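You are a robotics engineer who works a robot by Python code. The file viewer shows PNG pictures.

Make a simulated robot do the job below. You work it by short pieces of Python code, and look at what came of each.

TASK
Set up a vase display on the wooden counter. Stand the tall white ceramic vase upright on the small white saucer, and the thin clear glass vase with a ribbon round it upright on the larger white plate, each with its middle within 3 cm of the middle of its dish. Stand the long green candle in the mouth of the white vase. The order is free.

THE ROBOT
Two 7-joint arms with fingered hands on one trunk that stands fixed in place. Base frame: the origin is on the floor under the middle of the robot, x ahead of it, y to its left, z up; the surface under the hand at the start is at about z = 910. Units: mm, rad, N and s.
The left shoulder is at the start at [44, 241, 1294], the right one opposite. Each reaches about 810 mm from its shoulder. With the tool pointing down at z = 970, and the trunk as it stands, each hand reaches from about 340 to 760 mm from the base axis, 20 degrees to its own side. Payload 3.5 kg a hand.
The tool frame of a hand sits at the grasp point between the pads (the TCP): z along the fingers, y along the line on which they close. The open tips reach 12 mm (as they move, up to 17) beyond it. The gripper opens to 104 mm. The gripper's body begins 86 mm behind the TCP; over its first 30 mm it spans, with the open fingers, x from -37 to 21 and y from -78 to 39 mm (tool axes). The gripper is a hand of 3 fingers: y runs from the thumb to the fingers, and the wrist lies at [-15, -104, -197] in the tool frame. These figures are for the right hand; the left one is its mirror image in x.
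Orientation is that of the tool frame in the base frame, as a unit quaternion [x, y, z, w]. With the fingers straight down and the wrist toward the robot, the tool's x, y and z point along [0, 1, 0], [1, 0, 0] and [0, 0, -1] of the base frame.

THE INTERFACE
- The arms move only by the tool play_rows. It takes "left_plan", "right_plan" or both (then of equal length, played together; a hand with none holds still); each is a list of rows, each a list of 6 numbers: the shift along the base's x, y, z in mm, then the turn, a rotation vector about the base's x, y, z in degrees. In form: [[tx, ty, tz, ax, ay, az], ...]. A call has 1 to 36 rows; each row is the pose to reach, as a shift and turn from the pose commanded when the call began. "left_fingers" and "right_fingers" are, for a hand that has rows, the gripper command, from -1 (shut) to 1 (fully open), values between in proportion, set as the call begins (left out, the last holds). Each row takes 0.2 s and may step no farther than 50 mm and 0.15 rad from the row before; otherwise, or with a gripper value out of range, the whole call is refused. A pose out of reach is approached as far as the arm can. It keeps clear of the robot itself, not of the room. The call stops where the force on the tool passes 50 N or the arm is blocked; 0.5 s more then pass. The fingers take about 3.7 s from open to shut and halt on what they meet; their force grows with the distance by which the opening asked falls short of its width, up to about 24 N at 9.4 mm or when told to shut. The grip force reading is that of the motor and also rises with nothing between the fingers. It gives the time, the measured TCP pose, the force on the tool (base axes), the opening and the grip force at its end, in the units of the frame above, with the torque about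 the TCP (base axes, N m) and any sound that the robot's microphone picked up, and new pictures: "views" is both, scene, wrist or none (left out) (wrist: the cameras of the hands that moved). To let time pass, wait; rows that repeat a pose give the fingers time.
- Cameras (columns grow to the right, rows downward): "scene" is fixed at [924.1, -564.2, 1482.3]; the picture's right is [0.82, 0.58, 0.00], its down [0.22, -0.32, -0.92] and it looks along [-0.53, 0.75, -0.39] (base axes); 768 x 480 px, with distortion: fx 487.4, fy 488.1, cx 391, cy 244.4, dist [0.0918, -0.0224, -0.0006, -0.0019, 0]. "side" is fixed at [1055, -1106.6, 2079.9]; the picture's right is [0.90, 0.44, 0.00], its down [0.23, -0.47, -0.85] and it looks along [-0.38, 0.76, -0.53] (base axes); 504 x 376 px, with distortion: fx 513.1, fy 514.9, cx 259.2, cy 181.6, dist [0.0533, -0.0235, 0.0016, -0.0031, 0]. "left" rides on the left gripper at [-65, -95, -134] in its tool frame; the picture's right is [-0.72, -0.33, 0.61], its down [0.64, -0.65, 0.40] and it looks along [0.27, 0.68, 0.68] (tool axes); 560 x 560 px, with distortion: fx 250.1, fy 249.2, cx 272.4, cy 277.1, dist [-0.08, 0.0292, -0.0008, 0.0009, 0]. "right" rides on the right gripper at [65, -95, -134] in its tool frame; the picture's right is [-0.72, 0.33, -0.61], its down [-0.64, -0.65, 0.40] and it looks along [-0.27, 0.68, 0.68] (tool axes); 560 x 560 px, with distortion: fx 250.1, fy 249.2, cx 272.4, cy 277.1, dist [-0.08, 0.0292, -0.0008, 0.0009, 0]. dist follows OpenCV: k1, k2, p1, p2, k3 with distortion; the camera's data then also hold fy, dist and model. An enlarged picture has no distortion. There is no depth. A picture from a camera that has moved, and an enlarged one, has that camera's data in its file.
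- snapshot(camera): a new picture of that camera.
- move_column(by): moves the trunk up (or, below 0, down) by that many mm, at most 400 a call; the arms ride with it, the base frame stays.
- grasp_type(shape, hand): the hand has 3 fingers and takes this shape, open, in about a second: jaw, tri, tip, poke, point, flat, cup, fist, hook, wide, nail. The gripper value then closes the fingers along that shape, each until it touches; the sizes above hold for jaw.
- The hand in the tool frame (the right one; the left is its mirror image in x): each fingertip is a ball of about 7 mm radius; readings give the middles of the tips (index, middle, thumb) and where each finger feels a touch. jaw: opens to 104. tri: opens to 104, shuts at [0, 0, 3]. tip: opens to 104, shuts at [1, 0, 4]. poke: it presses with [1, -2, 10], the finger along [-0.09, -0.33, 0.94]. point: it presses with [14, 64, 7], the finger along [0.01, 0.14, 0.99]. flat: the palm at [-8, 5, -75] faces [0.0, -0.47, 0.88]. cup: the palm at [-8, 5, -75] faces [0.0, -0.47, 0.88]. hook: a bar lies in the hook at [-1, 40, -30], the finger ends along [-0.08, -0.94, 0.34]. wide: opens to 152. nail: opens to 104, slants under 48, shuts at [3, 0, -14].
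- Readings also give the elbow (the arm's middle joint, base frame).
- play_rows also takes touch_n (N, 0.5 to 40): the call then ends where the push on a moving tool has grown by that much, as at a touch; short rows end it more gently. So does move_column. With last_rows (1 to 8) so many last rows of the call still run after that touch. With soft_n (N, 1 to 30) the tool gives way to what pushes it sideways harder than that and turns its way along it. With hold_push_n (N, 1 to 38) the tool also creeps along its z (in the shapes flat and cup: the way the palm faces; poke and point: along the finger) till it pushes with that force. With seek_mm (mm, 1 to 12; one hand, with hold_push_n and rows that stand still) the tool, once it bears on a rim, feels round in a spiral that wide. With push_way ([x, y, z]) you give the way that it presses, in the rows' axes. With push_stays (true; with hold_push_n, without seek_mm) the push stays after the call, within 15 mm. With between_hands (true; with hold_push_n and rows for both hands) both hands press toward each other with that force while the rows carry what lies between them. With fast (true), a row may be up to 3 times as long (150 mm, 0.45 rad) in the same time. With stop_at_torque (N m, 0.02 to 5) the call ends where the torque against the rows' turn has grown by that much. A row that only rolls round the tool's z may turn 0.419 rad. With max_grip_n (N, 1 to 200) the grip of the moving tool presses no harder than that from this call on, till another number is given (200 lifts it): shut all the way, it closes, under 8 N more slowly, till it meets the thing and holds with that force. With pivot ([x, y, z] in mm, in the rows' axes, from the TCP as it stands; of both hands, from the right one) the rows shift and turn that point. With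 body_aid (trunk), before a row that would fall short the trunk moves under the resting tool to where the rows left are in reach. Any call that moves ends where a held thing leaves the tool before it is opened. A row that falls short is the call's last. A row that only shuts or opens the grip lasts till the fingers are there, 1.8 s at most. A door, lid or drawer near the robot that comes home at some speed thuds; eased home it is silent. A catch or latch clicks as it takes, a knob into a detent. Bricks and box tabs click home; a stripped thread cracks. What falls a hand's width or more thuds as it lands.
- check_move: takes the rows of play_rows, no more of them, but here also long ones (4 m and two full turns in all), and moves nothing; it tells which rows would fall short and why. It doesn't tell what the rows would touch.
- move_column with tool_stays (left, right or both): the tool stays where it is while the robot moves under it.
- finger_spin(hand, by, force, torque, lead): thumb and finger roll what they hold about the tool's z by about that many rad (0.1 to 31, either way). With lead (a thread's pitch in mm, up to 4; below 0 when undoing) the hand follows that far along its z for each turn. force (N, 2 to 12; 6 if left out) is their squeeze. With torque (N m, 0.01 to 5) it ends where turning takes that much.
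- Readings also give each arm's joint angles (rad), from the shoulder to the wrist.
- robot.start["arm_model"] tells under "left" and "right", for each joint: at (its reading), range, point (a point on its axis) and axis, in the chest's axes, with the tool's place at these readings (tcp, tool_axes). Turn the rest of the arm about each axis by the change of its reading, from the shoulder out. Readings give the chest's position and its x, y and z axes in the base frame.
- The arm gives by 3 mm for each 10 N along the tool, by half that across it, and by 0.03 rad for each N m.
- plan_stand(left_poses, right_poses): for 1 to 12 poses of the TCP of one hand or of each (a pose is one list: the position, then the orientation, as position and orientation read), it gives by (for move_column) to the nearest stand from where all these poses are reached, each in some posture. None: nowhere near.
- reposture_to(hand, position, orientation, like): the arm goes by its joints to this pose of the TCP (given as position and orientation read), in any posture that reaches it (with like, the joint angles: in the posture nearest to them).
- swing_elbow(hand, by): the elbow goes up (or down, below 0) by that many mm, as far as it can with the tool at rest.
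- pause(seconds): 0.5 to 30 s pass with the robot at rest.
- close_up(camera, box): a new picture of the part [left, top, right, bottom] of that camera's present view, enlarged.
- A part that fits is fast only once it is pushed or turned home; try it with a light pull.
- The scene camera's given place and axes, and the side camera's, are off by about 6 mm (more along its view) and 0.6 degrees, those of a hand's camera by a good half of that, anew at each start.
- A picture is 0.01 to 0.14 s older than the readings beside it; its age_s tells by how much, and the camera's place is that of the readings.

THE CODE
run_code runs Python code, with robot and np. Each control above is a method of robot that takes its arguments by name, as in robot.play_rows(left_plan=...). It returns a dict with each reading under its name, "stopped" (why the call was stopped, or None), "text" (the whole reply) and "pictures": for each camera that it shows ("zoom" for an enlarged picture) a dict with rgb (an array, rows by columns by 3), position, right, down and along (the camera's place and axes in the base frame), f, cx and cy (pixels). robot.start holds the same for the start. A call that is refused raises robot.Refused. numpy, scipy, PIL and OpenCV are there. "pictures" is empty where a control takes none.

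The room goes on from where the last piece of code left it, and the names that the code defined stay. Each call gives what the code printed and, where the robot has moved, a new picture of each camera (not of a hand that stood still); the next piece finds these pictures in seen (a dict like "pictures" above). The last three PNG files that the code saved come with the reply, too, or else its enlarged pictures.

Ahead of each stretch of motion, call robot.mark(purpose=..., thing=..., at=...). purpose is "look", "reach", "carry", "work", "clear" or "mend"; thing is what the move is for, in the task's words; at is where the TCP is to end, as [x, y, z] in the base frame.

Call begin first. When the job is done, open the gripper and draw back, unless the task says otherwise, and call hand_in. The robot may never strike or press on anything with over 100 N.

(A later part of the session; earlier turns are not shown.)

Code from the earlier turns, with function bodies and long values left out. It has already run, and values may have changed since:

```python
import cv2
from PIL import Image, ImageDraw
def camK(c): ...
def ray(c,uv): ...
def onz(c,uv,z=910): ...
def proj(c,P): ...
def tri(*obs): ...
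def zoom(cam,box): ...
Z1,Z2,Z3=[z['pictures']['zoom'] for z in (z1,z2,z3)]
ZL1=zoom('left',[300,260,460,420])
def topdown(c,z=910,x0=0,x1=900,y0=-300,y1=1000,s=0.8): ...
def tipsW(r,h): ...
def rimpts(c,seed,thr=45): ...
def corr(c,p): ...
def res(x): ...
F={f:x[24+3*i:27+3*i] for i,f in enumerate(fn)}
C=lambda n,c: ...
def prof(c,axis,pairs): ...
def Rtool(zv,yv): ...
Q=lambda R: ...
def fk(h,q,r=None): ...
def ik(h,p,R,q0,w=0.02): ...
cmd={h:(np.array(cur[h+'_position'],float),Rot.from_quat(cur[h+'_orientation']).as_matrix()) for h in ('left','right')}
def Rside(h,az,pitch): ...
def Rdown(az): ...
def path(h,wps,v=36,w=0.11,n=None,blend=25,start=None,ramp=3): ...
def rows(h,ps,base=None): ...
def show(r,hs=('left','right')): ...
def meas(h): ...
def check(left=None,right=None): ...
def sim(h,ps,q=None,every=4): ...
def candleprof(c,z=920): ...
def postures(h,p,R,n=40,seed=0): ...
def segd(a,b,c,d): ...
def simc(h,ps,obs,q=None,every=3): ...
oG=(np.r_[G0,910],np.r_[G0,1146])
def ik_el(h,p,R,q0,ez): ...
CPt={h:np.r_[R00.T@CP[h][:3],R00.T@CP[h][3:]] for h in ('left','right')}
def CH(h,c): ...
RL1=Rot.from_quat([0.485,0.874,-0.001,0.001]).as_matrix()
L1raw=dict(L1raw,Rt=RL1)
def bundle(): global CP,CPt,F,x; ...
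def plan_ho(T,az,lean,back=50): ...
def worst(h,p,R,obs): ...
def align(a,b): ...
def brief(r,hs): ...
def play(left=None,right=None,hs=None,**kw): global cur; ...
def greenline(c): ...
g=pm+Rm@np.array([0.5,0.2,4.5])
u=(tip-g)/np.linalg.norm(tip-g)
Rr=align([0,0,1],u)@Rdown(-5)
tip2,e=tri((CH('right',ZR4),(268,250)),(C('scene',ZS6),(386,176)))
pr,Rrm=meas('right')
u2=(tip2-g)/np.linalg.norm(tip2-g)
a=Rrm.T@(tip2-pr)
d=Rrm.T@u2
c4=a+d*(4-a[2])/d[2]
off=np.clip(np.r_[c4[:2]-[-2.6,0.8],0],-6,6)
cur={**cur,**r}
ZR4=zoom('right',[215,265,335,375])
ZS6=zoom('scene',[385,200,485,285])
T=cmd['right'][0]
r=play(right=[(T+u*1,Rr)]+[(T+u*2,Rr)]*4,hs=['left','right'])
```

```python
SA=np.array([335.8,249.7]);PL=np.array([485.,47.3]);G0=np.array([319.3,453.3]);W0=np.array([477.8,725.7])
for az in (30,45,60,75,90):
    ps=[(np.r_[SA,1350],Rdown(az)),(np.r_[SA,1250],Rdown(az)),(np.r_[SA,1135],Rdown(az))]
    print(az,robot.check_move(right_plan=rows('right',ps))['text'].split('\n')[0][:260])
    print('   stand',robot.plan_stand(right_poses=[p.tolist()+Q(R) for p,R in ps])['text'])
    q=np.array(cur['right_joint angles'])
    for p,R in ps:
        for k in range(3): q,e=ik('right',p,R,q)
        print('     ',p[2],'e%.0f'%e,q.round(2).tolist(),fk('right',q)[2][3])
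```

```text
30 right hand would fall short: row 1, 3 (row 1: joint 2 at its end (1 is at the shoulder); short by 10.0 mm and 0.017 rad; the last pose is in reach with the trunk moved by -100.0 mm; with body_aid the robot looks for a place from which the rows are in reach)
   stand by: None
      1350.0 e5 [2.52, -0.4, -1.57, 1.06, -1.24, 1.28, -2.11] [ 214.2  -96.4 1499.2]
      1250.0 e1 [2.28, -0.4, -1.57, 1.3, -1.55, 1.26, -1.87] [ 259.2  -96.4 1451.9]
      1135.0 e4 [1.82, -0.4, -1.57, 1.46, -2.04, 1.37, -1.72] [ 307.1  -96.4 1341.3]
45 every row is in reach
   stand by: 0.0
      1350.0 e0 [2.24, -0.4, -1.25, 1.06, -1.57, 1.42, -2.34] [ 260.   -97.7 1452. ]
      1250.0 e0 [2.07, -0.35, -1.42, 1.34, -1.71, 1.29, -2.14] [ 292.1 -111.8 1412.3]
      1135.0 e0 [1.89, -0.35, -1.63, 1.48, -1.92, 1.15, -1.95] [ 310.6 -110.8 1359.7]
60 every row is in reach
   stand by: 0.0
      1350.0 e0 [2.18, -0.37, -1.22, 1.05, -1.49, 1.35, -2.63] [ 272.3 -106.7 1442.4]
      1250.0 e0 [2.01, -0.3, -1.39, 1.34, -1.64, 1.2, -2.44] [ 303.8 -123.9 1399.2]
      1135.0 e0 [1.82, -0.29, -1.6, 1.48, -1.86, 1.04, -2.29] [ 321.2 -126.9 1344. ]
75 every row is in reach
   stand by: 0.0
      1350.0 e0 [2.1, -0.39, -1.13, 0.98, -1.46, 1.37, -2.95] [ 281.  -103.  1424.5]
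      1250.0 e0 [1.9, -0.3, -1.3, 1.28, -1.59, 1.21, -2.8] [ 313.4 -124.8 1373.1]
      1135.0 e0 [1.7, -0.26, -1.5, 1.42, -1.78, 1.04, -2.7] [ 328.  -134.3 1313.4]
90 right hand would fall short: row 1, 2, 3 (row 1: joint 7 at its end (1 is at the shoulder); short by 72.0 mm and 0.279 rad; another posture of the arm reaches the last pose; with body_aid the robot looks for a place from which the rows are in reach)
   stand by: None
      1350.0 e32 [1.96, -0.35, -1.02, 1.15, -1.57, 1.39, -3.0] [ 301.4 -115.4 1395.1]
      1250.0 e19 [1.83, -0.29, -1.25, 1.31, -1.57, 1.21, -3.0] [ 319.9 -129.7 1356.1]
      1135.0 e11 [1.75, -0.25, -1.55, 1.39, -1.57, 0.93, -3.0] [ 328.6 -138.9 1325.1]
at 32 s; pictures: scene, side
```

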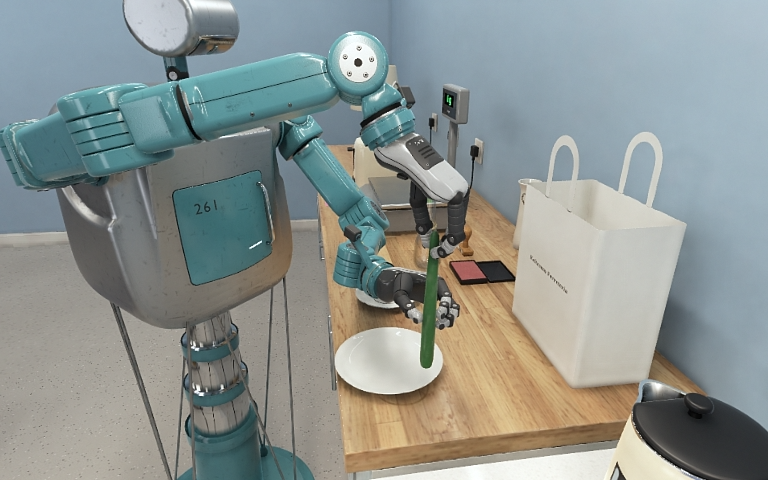

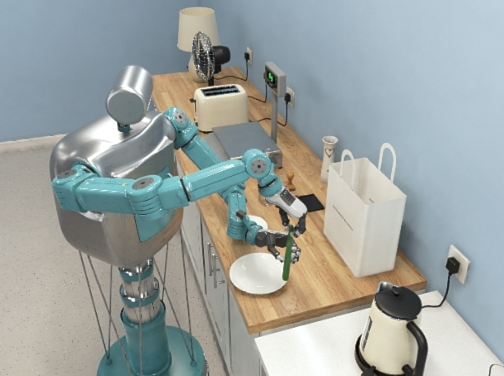

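```python
def side_at(xy,z,az,pitch,ty=0,tz=-4):
    R=Rside('left',az,pitch);return np.r_[xy,z]-R@np.array([0,ty,tz]),R
def back(pose,d,lat=0,up=0):
    p,R=pose;f=R[:,2]*[1,1,0];f/=np.linalg.norm(f);return p-f*d-R[:,1]*lat+[0,0,up],R
for az,pt in ((35,15),(45,15),(55,15),(45,25)):
    gG=side_at(G0,1082,az,pt);gP=side_at(PL,1088,-40,pt)
    w=[back(cmd['left'],40),(np.array([490.,215,1100]),Rside('left',az-50,pt)),back(gG,62,80),back(gG,52,15),gG,back(gG,0,0,50),(np.array([450.,260,1135]),Rside('left',0,pt)),back(gP,0,0,45),gP,back(gP,50)]
    print(az,pt,robot.check_move(left_plan=rows('left',w))['text'].split('\n')[0][:260])
    if az==45: simc('left',path('left',w,blend=8),[oG],every=4)
```

```text
35 15 left hand would fall short: row 4, 6, 7 (row 4: joint 4 at its end (1 is at the shoulder); short by 19.0 mm and 0.0 rad; another posture of the arm reaches the last pose; with body_aid the robot looks for a place from which the rows are in reach)
45 15 every row is in reach
3 [ 575.4   27.1 1108.2] e0 elb [ 220.  320. 1060.] wr [ 358.   81. 1108.] [0.66, 0.35, -1.03, 1.84, -0.65, -1.07, 2.79] [[167, 167, 375]]
7 [ 520.4  148.1 1102.9] e0 elb [ 179.  347. 1044.] wr [ 301.  110. 1128.] [0.5, 0.44, -0.95, 2.13, -0.73, -1.57, 2.64] [[177, 177, 344]]
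11 [ 455.6  246.2 1095.8] e0 elb [ 151.  353. 1033.] wr [ 273.  122. 1132.] [0.39, 0.46, -0.89, 2.25, -0.92, -1.97, 2.58] [[197, 197, 320]]
15 [ 378.7  315.9 1086.3] e0 elb [ 79. 293. 997.] wr [ 265.  127. 1123.] [0.1, 0.23, -0.62, 2.26, -1.35, -2.01, 2.45] [[290, 281, 280]]
19 [ 300.3  404.7 1081. ] e0 elb [   9.  306. 1000.] wr [ 237.  193. 1117.] [-0.15, 0.25, -0.34, 2.4, -1.38, -1.98, 2.49] [[344, 271, 201]]
23 [ 338.1  431.4 1131.5] e0 elb [  53.  334. 1005.] wr [ 254.  227. 1168.] [-0.0, 0.33, -0.22, 2.48, -1.2, -1.94, 2.29] [[293, 231, 187]]
27 [ 408.5  323.5 1133.7] e0 elb [  75.  317. 1002.] wr [ 247.  174. 1170.] [0.08, 0.3, -0.47, 2.47, -1.1, -1.78, 2.26] [[281, 262, 265]]
31 [ 459.7  205.2 1134.2] e0 elb [ 102.  304. 1003.] wr [ 250.  137. 1171.] [0.18, 0.27, -0.63, 2.42, -0.9, -1.57, 2.22] [[265, 263, 325]]
35 [ 483.2   71.9 1132.3] e0 elb [ 136.  287. 1008.] wr [ 264.   98. 1169.] [0.31, 0.22, -0.77, 2.3, -0.65, -1.35, 2.17] [[248, 248, 361]]
39 [ 454.2   73.2 1087. ] e0 elb [  92.  326. 1007.] wr [ 238.  118. 1123.] [0.16, 0.36, -0.8, 2.32, -0.69, -1.18, 2.29] [[261, 260, 346]]
40 [ 449.7   77.  1087. ] e0 elb [  88.  331. 1007.] wr [ 234.  122. 1123.] [0.15, 0.37, -0.79, 2.34, -0.69, -1.18, 2.29] [[263, 261, 343]]
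55 15 every row is in reach
45 25 every row is in reach
3 [ 576.3   25.2 1108.3] e0 elb [ 224.  321. 1063.] wr [ 360.   81. 1114.] [0.68, 0.35, -1.04, 1.85, -0.6, -1.08, 2.76] [[164, 164, 375]]
7 [ 524.4  139.3 1103.3] e0 elb [ 197.  345. 1053.] wr [ 308.  108. 1151.] [0.57, 0.43, -0.95, 2.15, -0.58, -1.64, 2.55] [[165, 165, 346]]
11 [ 463.7  238.8 1096.7] e0 elb [ 164.  336. 1032.] wr [ 285.  123. 1166.] [0.42, 0.39, -0.8, 2.28, -0.79, -2.01, 2.37] [[196, 196, 326]]
15 [ 385.5  309.4 1086.8] e0 elb [ 90. 266. 995.] wr [ 273.  129. 1156.] [0.13, 0.13, -0.54, 2.31, -1.29, -2.01, 2.22] [[297, 289, 280]]
19 [ 305.1  395.8 1080.3] e0 elb [ 30. 267. 992.] wr [ 248.  191. 1150.] [-0.07, 0.11, -0.27, 2.44, -1.36, -1.98, 2.23] [[345, 272, 199]]
23 [ 333.7  437.7 1130.7] e0 elb [ 79. 301. 999.] wr [ 262.  238. 1200.] [0.09, 0.21, -0.11, 2.51, -1.17, -1.97, 2.01] [[285, 225, 180]]
27 [ 405.4  328.2 1133.4] e0 elb [ 95. 278. 997.] wr [ 255.  178. 1203.] [0.15, 0.16, -0.37, 2.5, -1.06, -1.84, 1.97] [[286, 269, 264]]
31 [ 458.9  209.1 1134.1] e0 elb [ 115.  262. 1000.] wr [ 259.  137. 1204.] [0.22, 0.12, -0.54, 2.44, -0.84, -1.68, 1.93] [[281, 279, 328]]
35 [ 482.7   73.9 1131.8] e0 elb [ 140.  244. 1006.] wr [ 271.   93. 1201.] [0.31, 0.07, -0.67, 2.32, -0.59, -1.5, 1.87] [[277, 277, 368]]
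39 [ 454.1   73.3 1086.3] e0 elb [ 92. 284. 997.] wr [ 245.  112. 1156.] [0.15, 0.21, -0.7, 2.36, -0.56, -1.32, 1.94] [[285, 283, 350]]
40 [ 449.5   77.1 1086.3] e0 elb [ 87. 288. 997.] wr [ 241.  116. 1156.] [0.14, 0.22, -0.69, 2.38, -0.56, -1.32, 1.94] [[286, 284, 347]]
at 32 s; pictures: scene, side
```

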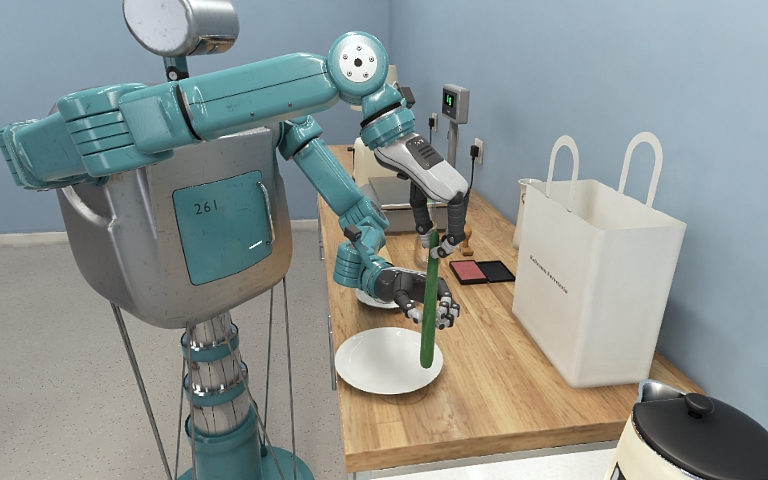

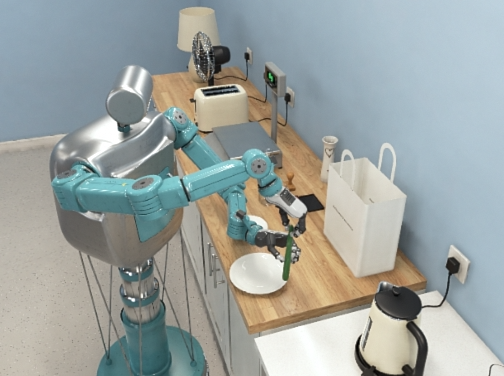

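```python
gG=side_at(G0,1082,46,15)
pb=back(cmd['left'],45)
pL=[cmd['left']]*2+path('left',[pb],n=7,ramp=3)
Tw=cmd['right'][0]+[-8,14,0]
pR=[cmd['right']]*2+path('right',[(Tw,Rdown(-5))],n=7,ramp=3)
w=[(np.array([495.,235,1095]),Rside('left',-12,12)),back(gG,64,85),back(gG,54,14)]
p2=path('left',w,start=pb,blend=15,v=32)
c=check(pL+p2,pR+pR[-1:]*len(p2));print(len(pL),len(p2))
if 'every row is in reach' in c['text']:
    robot.mark(purpose='clear',thing='long green candle',at=pb[0].round().tolist())
    r=play(pL,pR,left_fingers=0.2)
```

```text
every row is in reach
left fingertips at the last pose, as now bent (base frame): [[288.0, 423.0, 1086.0], [284.0, 420.0, 1070.0], [307.0, 399.0, 1081.0]]
right fingertips at the last pose, as now bent (base frame): [[637.0, -45.0, 1232.0], [638.0, -64.0, 1231.0], [619.0, -50.0, 1233.0]]
9 23
clock: 35.6 | left_position: [589.8, -8.9, 1110.0] | left_orientation: [0.302, 0.649, -0.297, 0.632] | left_ft_force: [0.0, -0.3, -0.5] | left_torque: [-0.02, -0.01, 0.01] | left_finger_gap: 61.5 | left_grip_force: 0.1 | left_fingertips: [[-5.8, 38.0, 4.2], [10.2, 37.9, 4.6], [0.0, -39.0, 2.8]] | left_joint angles: [0.618, 0.244, -0.909, 1.714, -0.654, -0.791, 2.707] | left_elbow: [216.0, 290.2, 1048.5] | right_position: [628.4, -50.7, 1234.6] | right_orientation: [0.738, 0.675, 0.002, -0.001] | right_ft_force: [0.3, -0.3, 0.2] | right_torque: [0.03, 0.01, 0.0] | right_finger_gap: 3.2 | right_grip_force: 5.3 | right_fingertips: [[7.3, 7.3, 3.4], [-11.1, 9.9, 4.4], [0.6, -9.8, 2.5]] | right_touch: [[1.9, 3.7, 3.4], [-8.2, 5.1, 4.1], [-1.7, -4.0, 3.2]] | right_joint angles: [1.934, 0.15, -1.593, 1.044, -1.869, 1.375, -2.131] | right_elbow: [335.0, -259.9, 1377.1] | chest position: [24.6, 0.3, 1294.1]
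   left cmd-meas [ 1.3 -1.6  0. ] [ 0.1 -0.2  0.1]
   right cmd-meas [0.9 0.5 1.5] [-0.2  0.1  0.1]
at 36 s; pictures: scene, right, left, side
```

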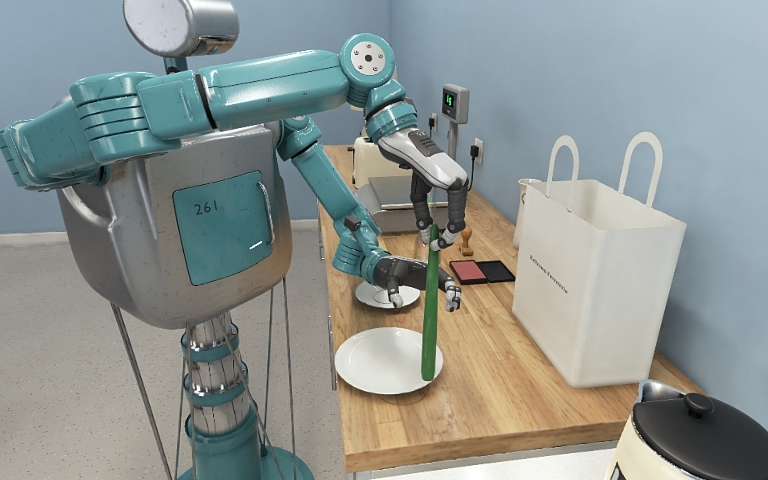

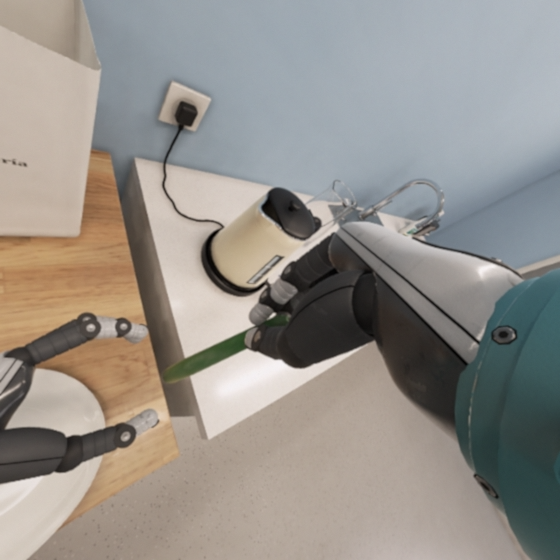

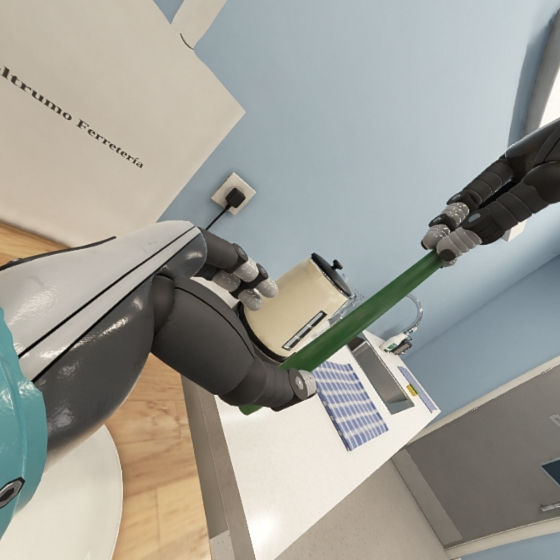

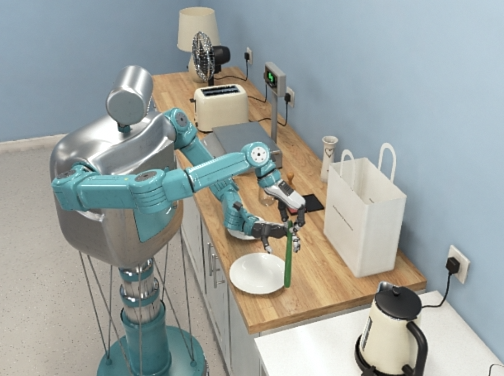

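```python
HP=np.array([[-6,58,3],[11,59,4],[0,-59,2],[0,66,-15],[0,60,-40],[0,-62,-15],[0,5,-75],[0,-50,-70]],float)
def handclear(ps,xy): return min(np.linalg.norm((p+HP@R.T)[:,:2]-xy,axis=1).min() for p,R in ps)
ref_c=greenline(seen['right']);print(ref_c)
p2=path('left',w,blend=15,v=32);print(handclear(p2,G0))
c=check(p2+[gG])
if 'every row is in reach' in c['text'] and handclear(p2,G0)>45:
    robot.mark(purpose='reach',thing='clear glass vase',at=gG[0].round().tolist())
    r=play(p2,left_fingers=0.8,hs=['left','right'])
    ZL7=zoom('left',[150,180,480,510]);ZS7=zoom('scene',[360,160,490,280])
```

```text
(array([182.9, 368.7]), array([279.9, 319.2]))
52.2144071443963
every row is in reach
left fingertips at the last pose, as now bent (base frame): [[299.0, 487.0, 1086.0], [296.0, 484.0, 1069.0], [352.0, 432.0, 1081.0]]
clock: 40.6 | left_position: [294.4, 408.7, 1080.1] | left_orientation: [-0.307, 0.733, 0.237, 0.559] | left_ft_force: [-0.2, -0.8, -0.5] | left_torque: [0.0, 0.02, -0.01] | left_finger_gap: 94.6 | left_grip_force: 0.1 | left_fingertips: [[-5.8, 52.3, 3.8], [10.4, 54.2, 4.2], [-0.2, -55.0, 3.0]] | left_joint angles: [-0.187, 0.159, -0.269, 2.412, -1.415, -1.885, 2.463] | left_elbow: [-3.9, 279.4, 997.0] | right_position: [628.4, -50.8, 1234.8] | right_orientation: [0.738, 0.675, 0.002, -0.001] | right_ft_force: [-0.2, 0.2, -1.1] | right_torque: [-0.01, -0.03, 0.04] | right_finger_gap: 3.2 | right_grip_force: 5.9 | right_fingertips: [[7.3, 7.3, 3.4], [-11.1, 9.9, 4.4], [0.6, -9.8, 2.5]] | right_touch: [[2.8, 3.4, 4.1], [-7.7, 6.9, 3.9], [-1.5, -3.7, 3.0]] | right_joint angles: [1.932, 0.15, -1.593, 1.044, -1.869, 1.374, -2.131] | right_elbow: [335.0, -259.9, 1377.1] | chest position: [24.4, 0.3, 1294.6]
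   left cmd-meas [ 0.1 -1.2  0.9] [ 0.  -0.3  0.4]
at 41 s; pictures: scene, left, side, 174_zoom.png, 175_zoom.png
```

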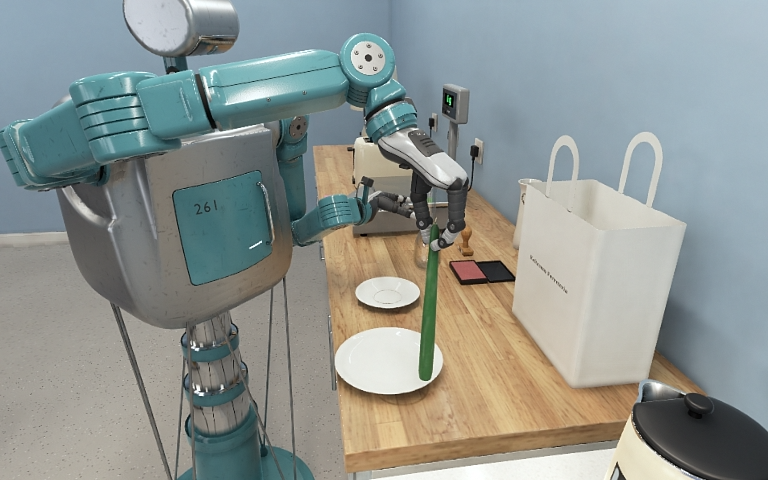

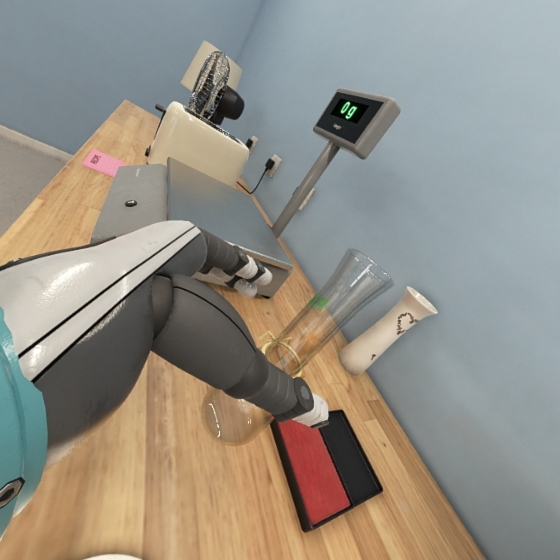

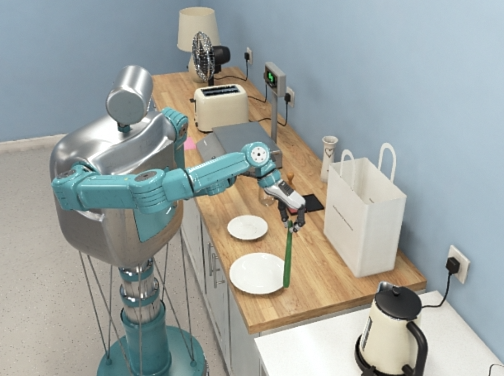

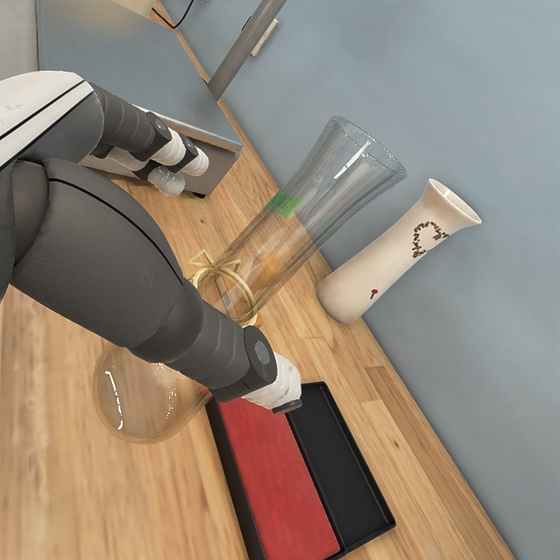

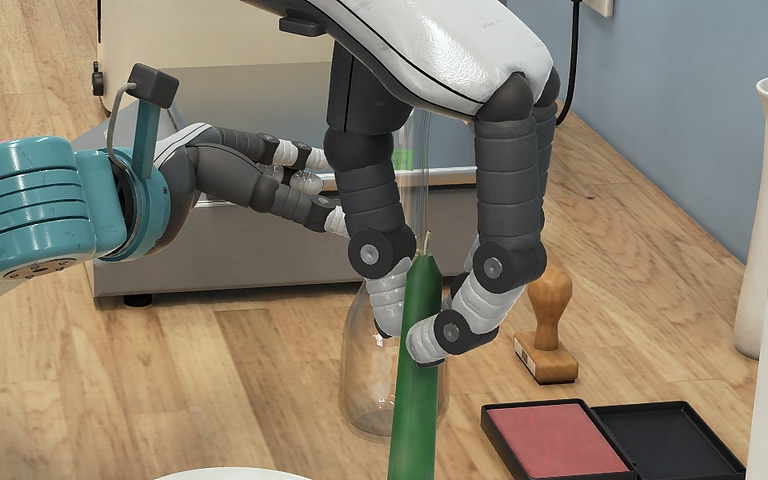

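```python
c7=CH('left',ZL7)
gt,e1=tri((c7,(370,146)),(C('scene',Z2),(220,77)),(C('left',ZL1),(190,322)))
wt,e2=tri((c7,(456,201)),(C('scene',Z2),(588,80)),(C('side',Z1),(244,87)))
print(gt,e1,wt,e2,onz(c7,(338,301),912),onz(corr(L1raw,np.r_[RL1@CPt['left'][:3],RL1@CPt['left'][3:]]),(166,378),912))
print(greenline(robot.snapshot(camera='right')['pictures']['right']))
G0=(gt[:2]+F['gring'][:2])/2
gG=side_at(G0,1082,46,15)
r=play(path('left',[gG],v=14,ramp=2),left_fingers=0.15)
r=play([gG]*6,left_fingers=-1,max_grip_n=10,hs=['left','right'])
ZL8=zoom('left',[180,190,420,430])
```

```text
[ 319.5  453.7 1146.3] [0.9, 0.6, 1.0] [ 477.9  725.  1107.2] [0.3, 0.5, 0.5] [483.9 741.6 912. ] [479.6 730.7 912. ]
(array([182.5, 368.8]), array([278.9, 318.9]))
clock: 42.2 | left_position: [322.0, 457.2, 1080.8] | left_orientation: [-0.308, 0.733, 0.236, 0.558] | left_ft_force: [0.3, 0.6, 0.1] | left_torque: [0.0, 0.03, 0.01] | left_finger_gap: 60.1 | left_grip_force: 0.0 | left_fingertips: [[-6.1, 37.4, 4.3], [10.7, 37.3, 4.1], [0.1, -36.6, 3.3]] | left_joint angles: [-0.126, 0.213, -0.094, 2.346, -1.239, -1.803, 2.457] | left_elbow: [14.6, 304.7, 998.0] | chest position: [24.5, 0.4, 1294.1]
   left cmd-meas [-0.1 -1.2  0.2] [ 0.2 -0.4  0.3]
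clock: 45.0 | left_position: [322.0, 457.0, 1080.9] | left_orientation: [-0.308, 0.733, 0.237, 0.558] | left_ft_force: [0.0, 1.6, 0.5] | left_mean force: [-0.05, 0.36, 0.19] | left_torque: [0.0, 0.05, -0.01] | left_finger_gap: 26.3 | left_grip_force: 9.9 | left_fingertips: [[-5.3, 17.2, 3.7], [10.4, 19.7, 4.1], [0.1, -23.1, 2.8]] | left_touch: [[-5.7, 13.0, 1.4], [11.5, 13.7, 3.5], [0.1, -18.6, -3.0]] | left_joint angles: [-0.126, 0.215, -0.094, 2.346, -1.239, -1.803, 2.456] | left_elbow: [14.6, 304.7, 998.0] | right_position: [628.4, -50.8, 1234.7] | right_orientation: [0.738, 0.675, 0.002, -0.001] | right_ft_force: [0.2, 0.0, 0.1] | right_mean force: [0.11, 0.07, -0.51] | right_torque: [0.01, 0.01, 0.0] | right_finger_gap: 3.2 | right_grip_force: 5.9 | right_fingertips: [[7.3, 7.3, 3.4], [-11.1, 9.9, 4.4], [0.6, -9.8, 2.5]] | right_touch: [[2.6, 4.4, 3.8], [-8.6, 6.2, 4.1], [-2.3, -4.0, 3.3]] | right_joint angles: [1.934, 0.15, -1.593, 1.044, -1.869, 1.375, -2.131] | right_elbow: [335.0, -259.9, 1377.1] | chest position: [24.6, 0.3, 1294.1]
   left cmd-meas [-0.1 -1.   0.1] [ 0.1 -0.4  0.3]
at 45 s; pictures: scene, left, side, 180_zoom.png
```

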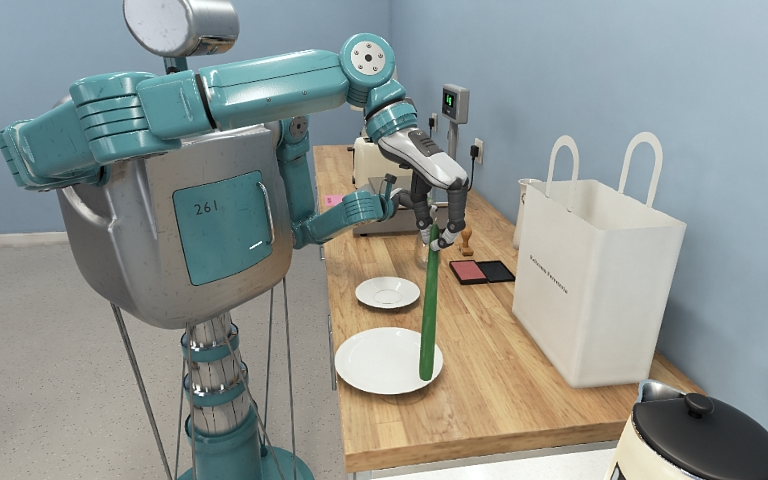

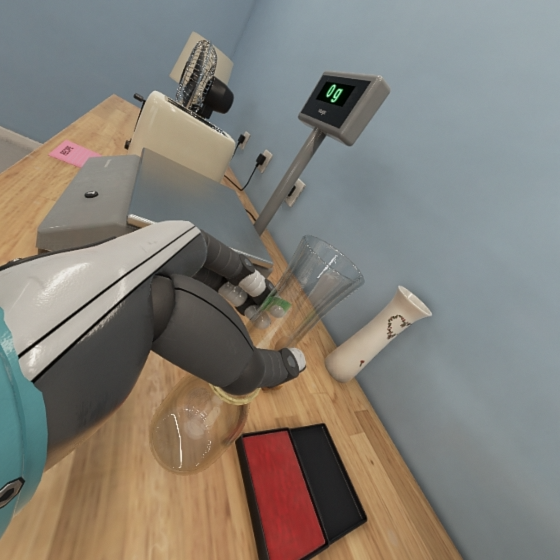

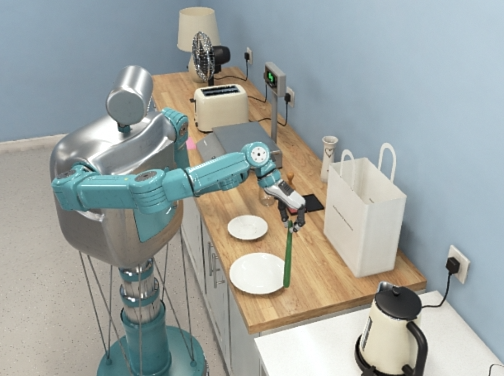

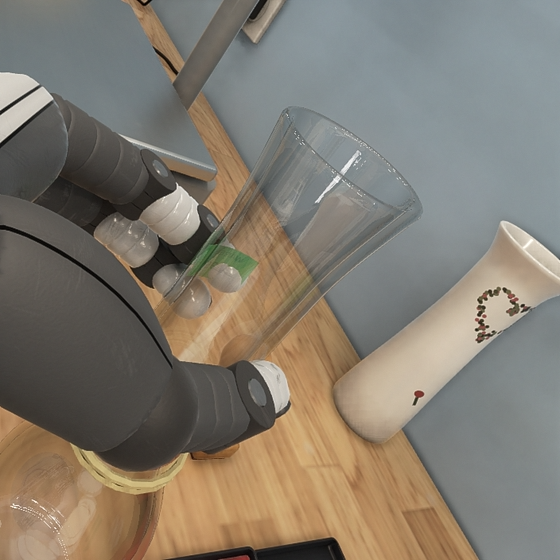

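```python
gP=side_at(PL,1082,-42,15,ty=-2,tz=-4.5)
robot.mark(purpose='carry',thing='clear glass vase',at=(gP[0]+[0,0,7]).round().tolist())
Rl=Rside('left',44,15)
r=play(path('left',[(gG[0]+[0,0,8],gG[1]),(gG[0]+[6,-2,24],gG[1])],v=6,ramp=2,blend=3))
ZL9=zoom('left',[180,190,420,430])
```

```text
clock: 46.6 | left_position: [328.6, 455.7, 1103.5] | left_orientation: [-0.309, 0.733, 0.236, 0.558] | left_ft_force: [-0.2, 0.3, -2.3] | left_torque: [-0.01, -0.01, -0.01] | left_finger_gap: 25.6 | left_grip_force: 10.0 | left_fingertips: [[-5.7, 15.5, 4.0], [12.7, 18.6, 4.5], [0.1, -23.1, 2.8]] | left_touch: [[-5.4, 13.2, 0.9], [11.7, 13.4, 2.7], [0.5, -18.3, -2.5]] | left_joint angles: [-0.058, 0.208, -0.094, 2.382, -1.255, -1.827, 2.353] | left_elbow: [33.6, 302.6, 994.1] | chest position: [24.8, 0.5, 1294.1]
   left cmd-meas [-0.7 -1.7  1.5] [ 0.3 -0.3  0.2]
at 47 s; pictures: scene, left, side, 183_zoom.png
```

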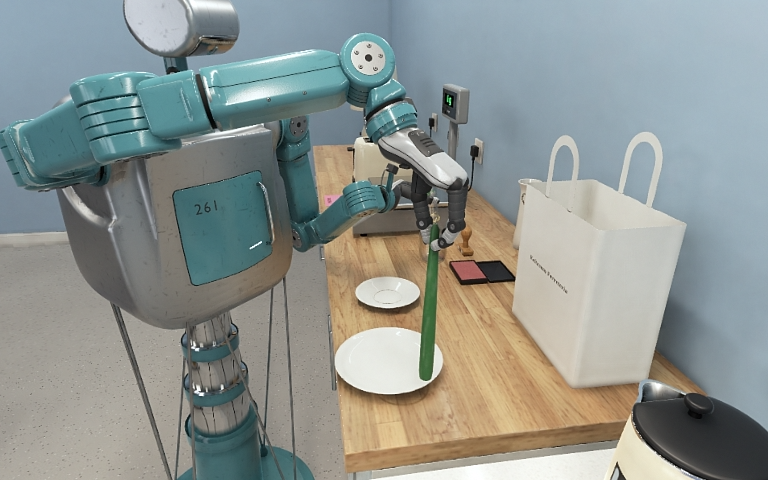

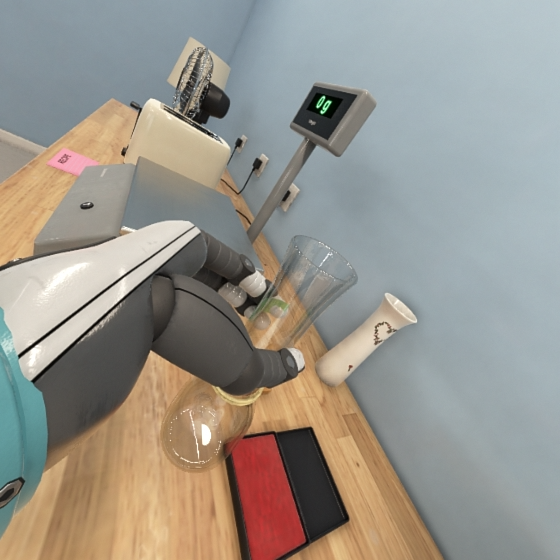

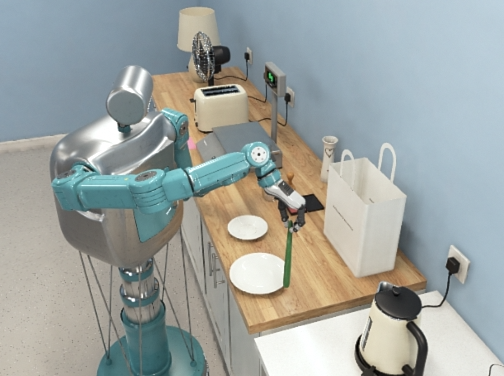

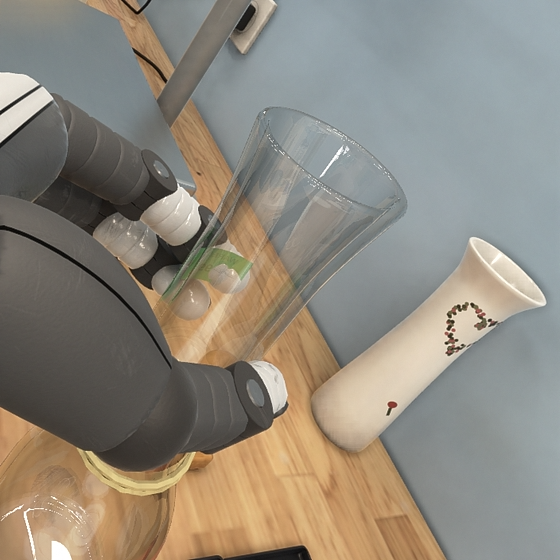

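```python
gP=side_at(PL,1082,-42,18,ty=-2,tz=-4.5)
w=[(np.array([348.,440,1130]),Rside('left',43,16)),(np.array([455.,265,1134]),Rside('left',0,18)),(np.array([482.,110,1130]),Rside('left',-32,18)),back(gP,0,0,28)]
pL=path('left',w,v=26,w=0.085,blend=22,ramp=4);print(len(pL))
c=check(pL+[gP,back(gP,55)])
if 'every row is in reach' in c['text']:
    r=play(pL,hs=['left','right'])
    ZS8=zoom('scene',[320,200,460,400]);ZD8=zoom('side',[215,185,305,300]);ZL10=zoom('left',[130,200,410,480])
```

```text
24
every row is in reach
left fingertips at the last pose, as now bent (base frame): [[464.0, 92.0, 1085.0], [462.0, 98.0, 1068.0], [436.0, 65.0, 1080.0]]
clock: 51.7 | left_position: [490.4, 46.4, 1109.7] | left_orientation: [0.29, 0.756, -0.21, 0.547] | left_ft_force: [0.1, -0.2, -1.9] | left_torque: [-0.02, -0.01, -0.01] | left_finger_gap: 26.4 | left_grip_force: 9.9 | left_fingertips: [[-5.2, 15.8, 3.9], [11.6, 17.9, 4.1], [-1.6, -23.0, 2.5]] | left_touch: [[-4.2, 13.1, 0.3], [10.7, 12.7, 2.8], [1.1, -19.5, -1.7]] | left_joint angles: [0.302, 0.218, -0.747, 2.238, -0.534, -1.246, 2.094] | left_elbow: [132.4, 286.3, 1006.5] | right_position: [628.7, -50.8, 1234.6] | right_orientation: [0.738, 0.675, 0.002, -0.001] | right_ft_force: [-0.2, 0.0, -1.8] | right_torque: [0.03, -0.02, 0.02] | right_finger_gap: 3.2 | right_grip_force: 6.5 | right_fingertips: [[7.3, 7.3, 3.4], [-11.1, 9.9, 4.4], [0.6, -9.8, 2.5]] | right_touch: [[2.6, 4.2, 4.3], [-7.6, 6.0, 4.1], [-1.9, -4.4, 2.6]] | right_joint angles: [1.932, 0.15, -1.593, 1.044, -1.869, 1.375, -2.131] | right_elbow: [335.0, -259.9, 1377.1] | chest position: [24.8, 0.3, 1294.5]
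   left cmd-meas [-0.9 -0.5 -1.1] [-0.1 -0.2 -0. ]
at 52 s; pictures: scene, left, side, 187_zoom.png, 188_zoom.png, 189_zoom.png
```

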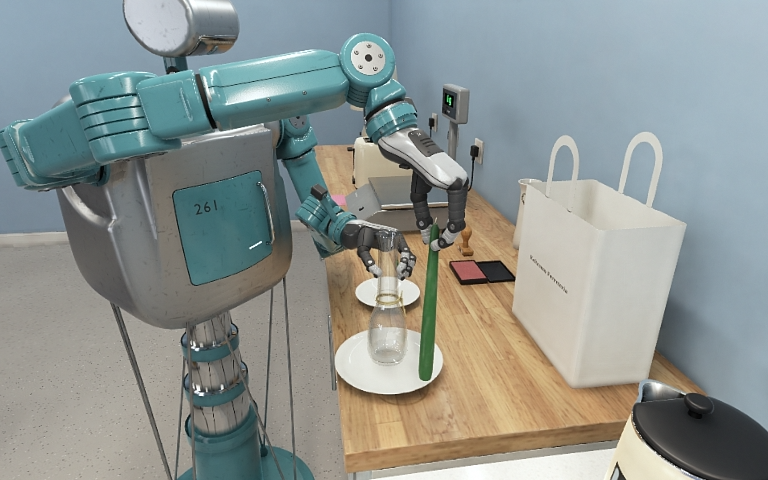

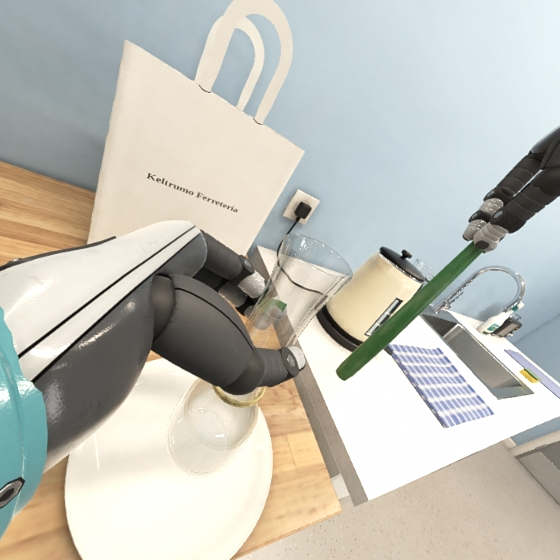

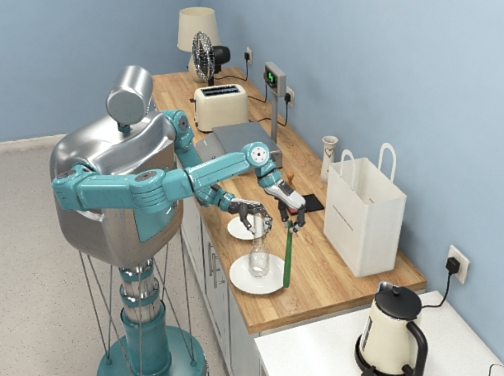

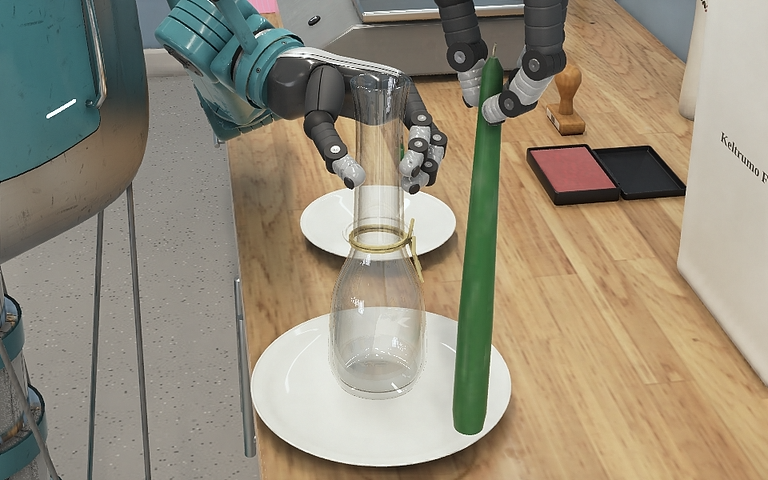

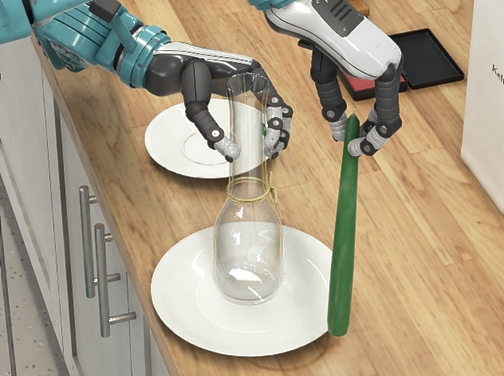

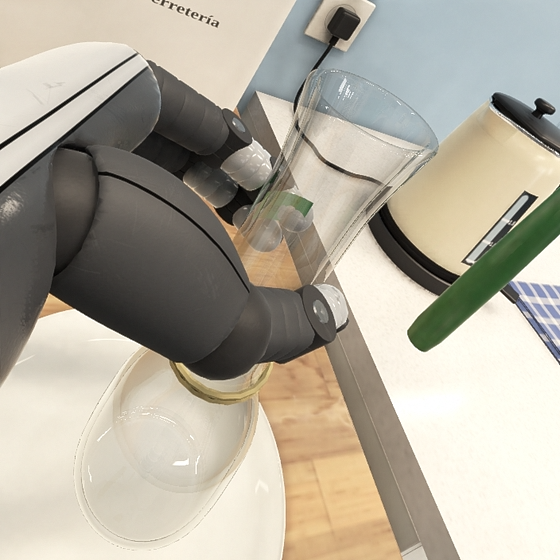

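```python
cl=CH('left',ZL10);cs_=C('scene',ZS8);cd_=C('side',ZD8)
def bis(c,a,b):
    v=ray(c,a)[1]+ray(c,b)[1];return tuple(proj(c,c['position']+v*100)[0])
top,e1=tri((cl,bis(cl,(308,73),(438,150))),(cs_,(380,80)),(cd_,(247,80)))
ring,e2=tri((cl,bis(cl,(170,358),(273,368))),(cs_,(378,238)),(cd_,(248,190)))
ax=(top-ring)/np.linalg.norm(top-ring);print(top,e1,ring,e2,np.linalg.norm(top-ring),np.degrees(ax[:2]))
def overlay(c,base,ax,prof,name):
    im=np.ascontiguousarray(c['rgb']).copy();e1=np.cross(ax,[1,0,0]);e1/=np.linalg.norm(e1);e2=np.cross(ax,e1)
    for h,d in prof:
        t=np.linspace(0,2*np.pi,50)[:,None];uv=proj(c,base+ax*h+d/2*(np.cos(t)*e1+np.sin(t)*e2))
        for p in uv: cv2.circle(im,(int(round(p[0])),int(round(p[1]))),1,(255,0,0),-1)
    Image.fromarray(im).save(name)
gprof=[(236,40.8),(117,44),(43,71.8),(18,71.7),(0,54)]
gbase=top-ax*236;print(gbase)
overlay(cl,gbase,ax,gprof,'o1.png');overlay(cs_,gbase,ax,gprof,'o2.png')
cbot,e=tri((cl,(419,341)),(cs_,(469,426)),(cd_,(338,330)));print('candle bottom',cbot,e,meas('right')[1].T@(cbot-meas('right')[0]))
```

```text
[ 478.5   55.2 1174.5] [1.4, 0.5, 1.6] [ 482.9   44.7 1053.8] [3.5, 1.6, 2.0] 121.24986524026114 [-2.1  5. ]
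[487.1  34.7 939.5]
candle bottom [ 625.3  -56.6 1017.5] [0.3, 0.3, 0.1] [ -7.   -3.2 217. ]
at 52 s; pictures: o1.png, o2.png
```

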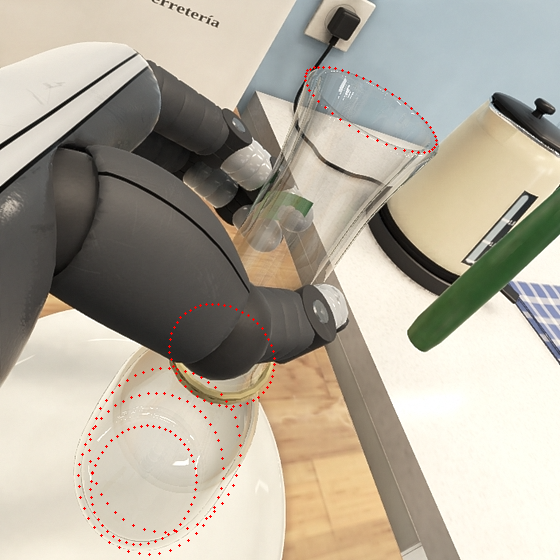

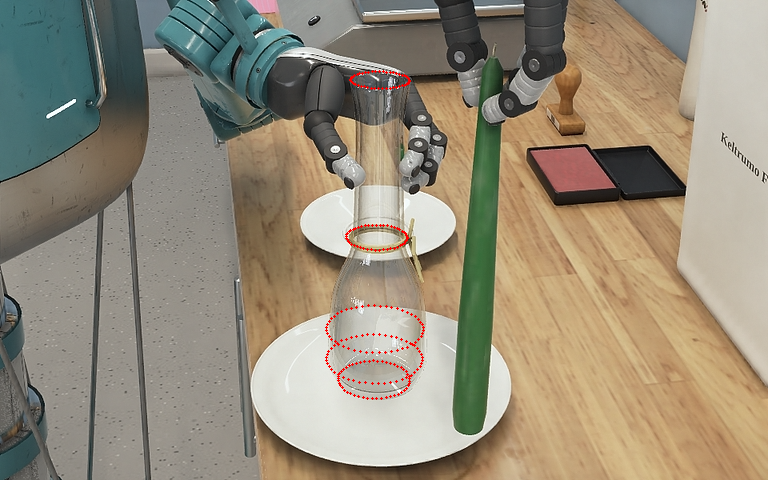

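```python
gbase=np.array([489.,36.3,939.5]);ax=(top-gbase)/np.linalg.norm(top-gbase)
pm,Rm=meas('left');A=align(ax,[0,0,1.]);Rn=A@Rm;offs=A@(pm-gbase)
def gp(zb): return np.r_[PL,zb]+offs,Rn
print(gp(916)[0])
r=play(path('left',[gp(925)],n=4,ramp=1.5))
r=play([gp(z) for z in np.arange(923,908,-2.)],touch_n=1.8)
ZS8=zoom('scene',[320,220,460,400]);ZL10=zoom('left',[130,200,410,480])
```

```text
[ 494.    43.7 1086.2]
clock: 52.8 | left_position: [495.1, 44.4, 1095.7] | left_orientation: [0.307, 0.777, -0.188, 0.517] | left_ft_force: [0.4, -0.5, -2.7] | left_torque: [-0.05, 0.0, 0.03] | left_finger_gap: 26.4 | left_grip_force: 9.6 | left_fingertips: [[-6.0, 16.6, 2.8], [11.6, 17.9, 4.1], [-1.0, -21.7, 1.7]] | left_touch: [[-3.9, 12.9, -1.1], [10.7, 12.5, 3.0], [1.1, -17.9, -2.5]] | left_joint angles: [0.332, 0.204, -0.759, 2.201, -0.515, -1.297, 2.03] | left_elbow: [144.2, 280.7, 1009.8] | chest position: [24.8, 0.3, 1294.5]
   left cmd-meas [-1.1 -0.7 -0.5] [ 0.1 -0.2  0.1]
clock: 54.4 | left_position: [494.8, 44.7, 1088.4] | left_orientation: [0.307, 0.777, -0.188, 0.517] | left_ft_force: [0.5, -0.4, -0.6] | left_torque: [0.05, -0.02, -0.01] | left_finger_gap: 25.4 | left_grip_force: 10.5 | left_fingertips: [[-5.8, 14.7, 4.1], [11.5, 18.1, 3.2], [-1.4, -23.0, 2.7]] | left_touch: [[-4.7, 13.0, -1.7], [11.9, 13.5, 3.0], [0.8, -18.3, -2.7]] | left_joint angles: [0.316, 0.209, -0.757, 2.194, -0.524, -1.274, 2.04] | left_elbow: [138.7, 283.8, 1007.1] | chest position: [24.6, 0.3, 1294.5] | stopped in row 5 (left hand): the force on the tool changed by as much as was asked; the commanded pose now lies on the row's line, as far along as the tool got
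   left cmd-meas [0. 0. 0.] [0. 0. 0.]
at 54 s; pictures: scene, left, side, 193_zoom.png, 194_zoom.png
```

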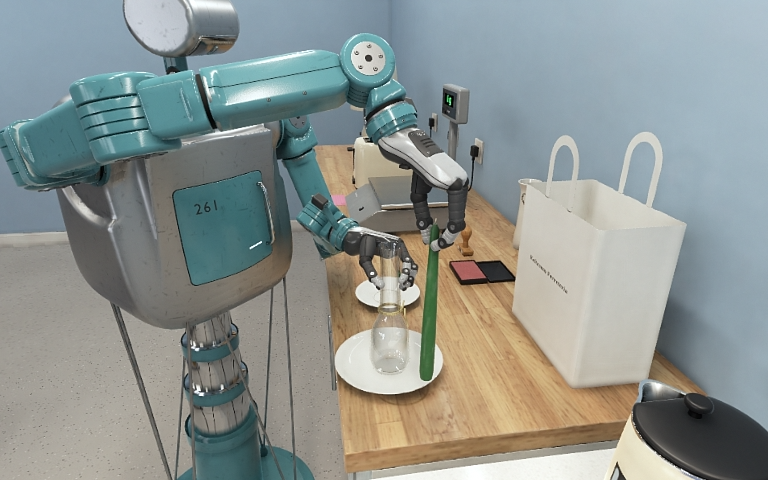

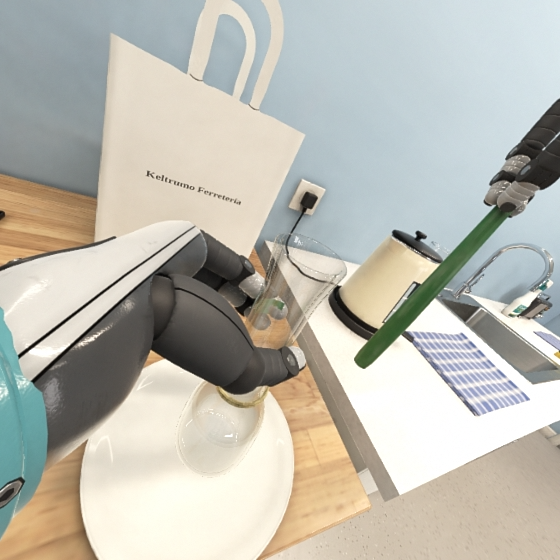

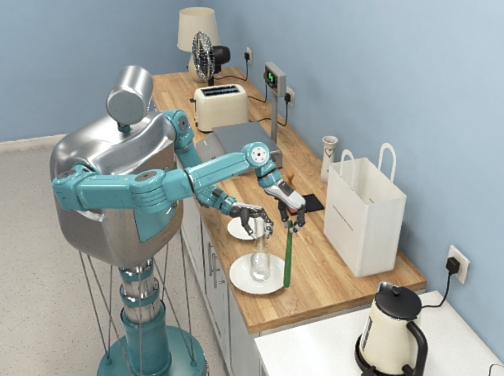

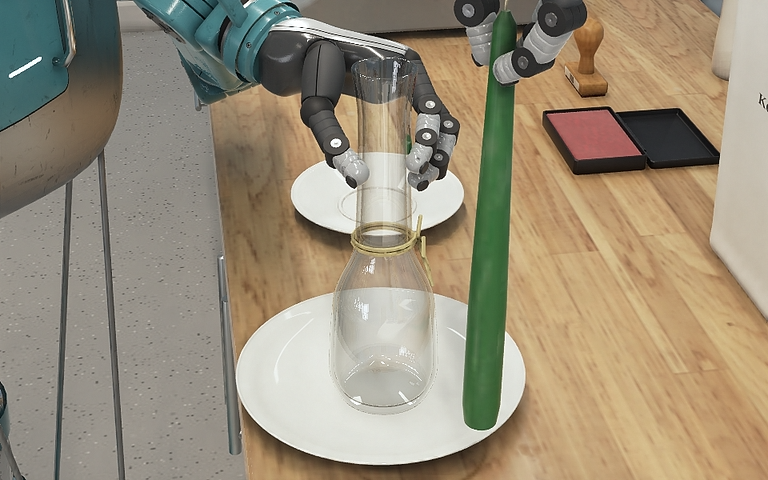

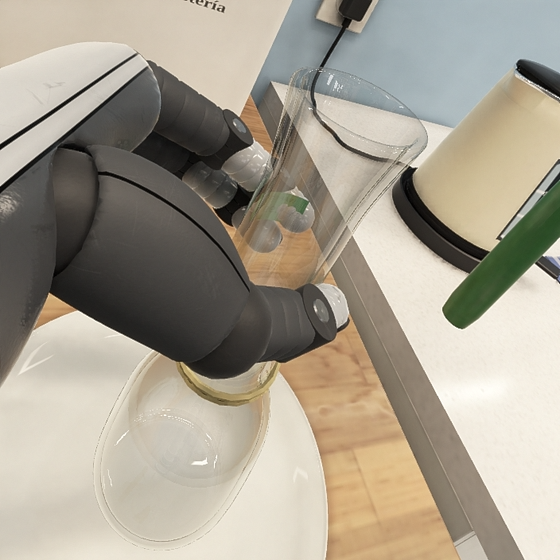

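```python
cl=CH('left',ZL10);cs_=C('scene',ZS8)
top,e1=tri((cl,bis(cl,(291,75),(427,146))),(cs_,(386,66)))
# belly: sphere of the widest part, seen by its two sides
bel,e2=tri((cl,bis(cl,(99,440),(243,490))),(cs_,(383,358)))
ring,e3=tri((cl,bis(cl,(177,355),(280,362))),(cs_,(384,238)))
ax=(top-bel)/np.linalg.norm(top-bel);gbase=top-ax*236
print(top,e1,bel,e2,ring,e3,np.degrees(ax[:2]),gbase)
overlay(cl,gbase,ax,gprof,'o1.png');overlay(cs_,gbase,ax,gprof,'o2.png')
```

```text
[ 485.1   52.1 1154.7] [1.3, 1.3] [488.4  41.8 942.6] [2.1, 2.1] [ 487.2   45.7 1034.7] [1.6, 1.6] [-0.9  2.8] [488.8  40.7 919. ]
at 54 s; pictures: o1.png, o2.png
```

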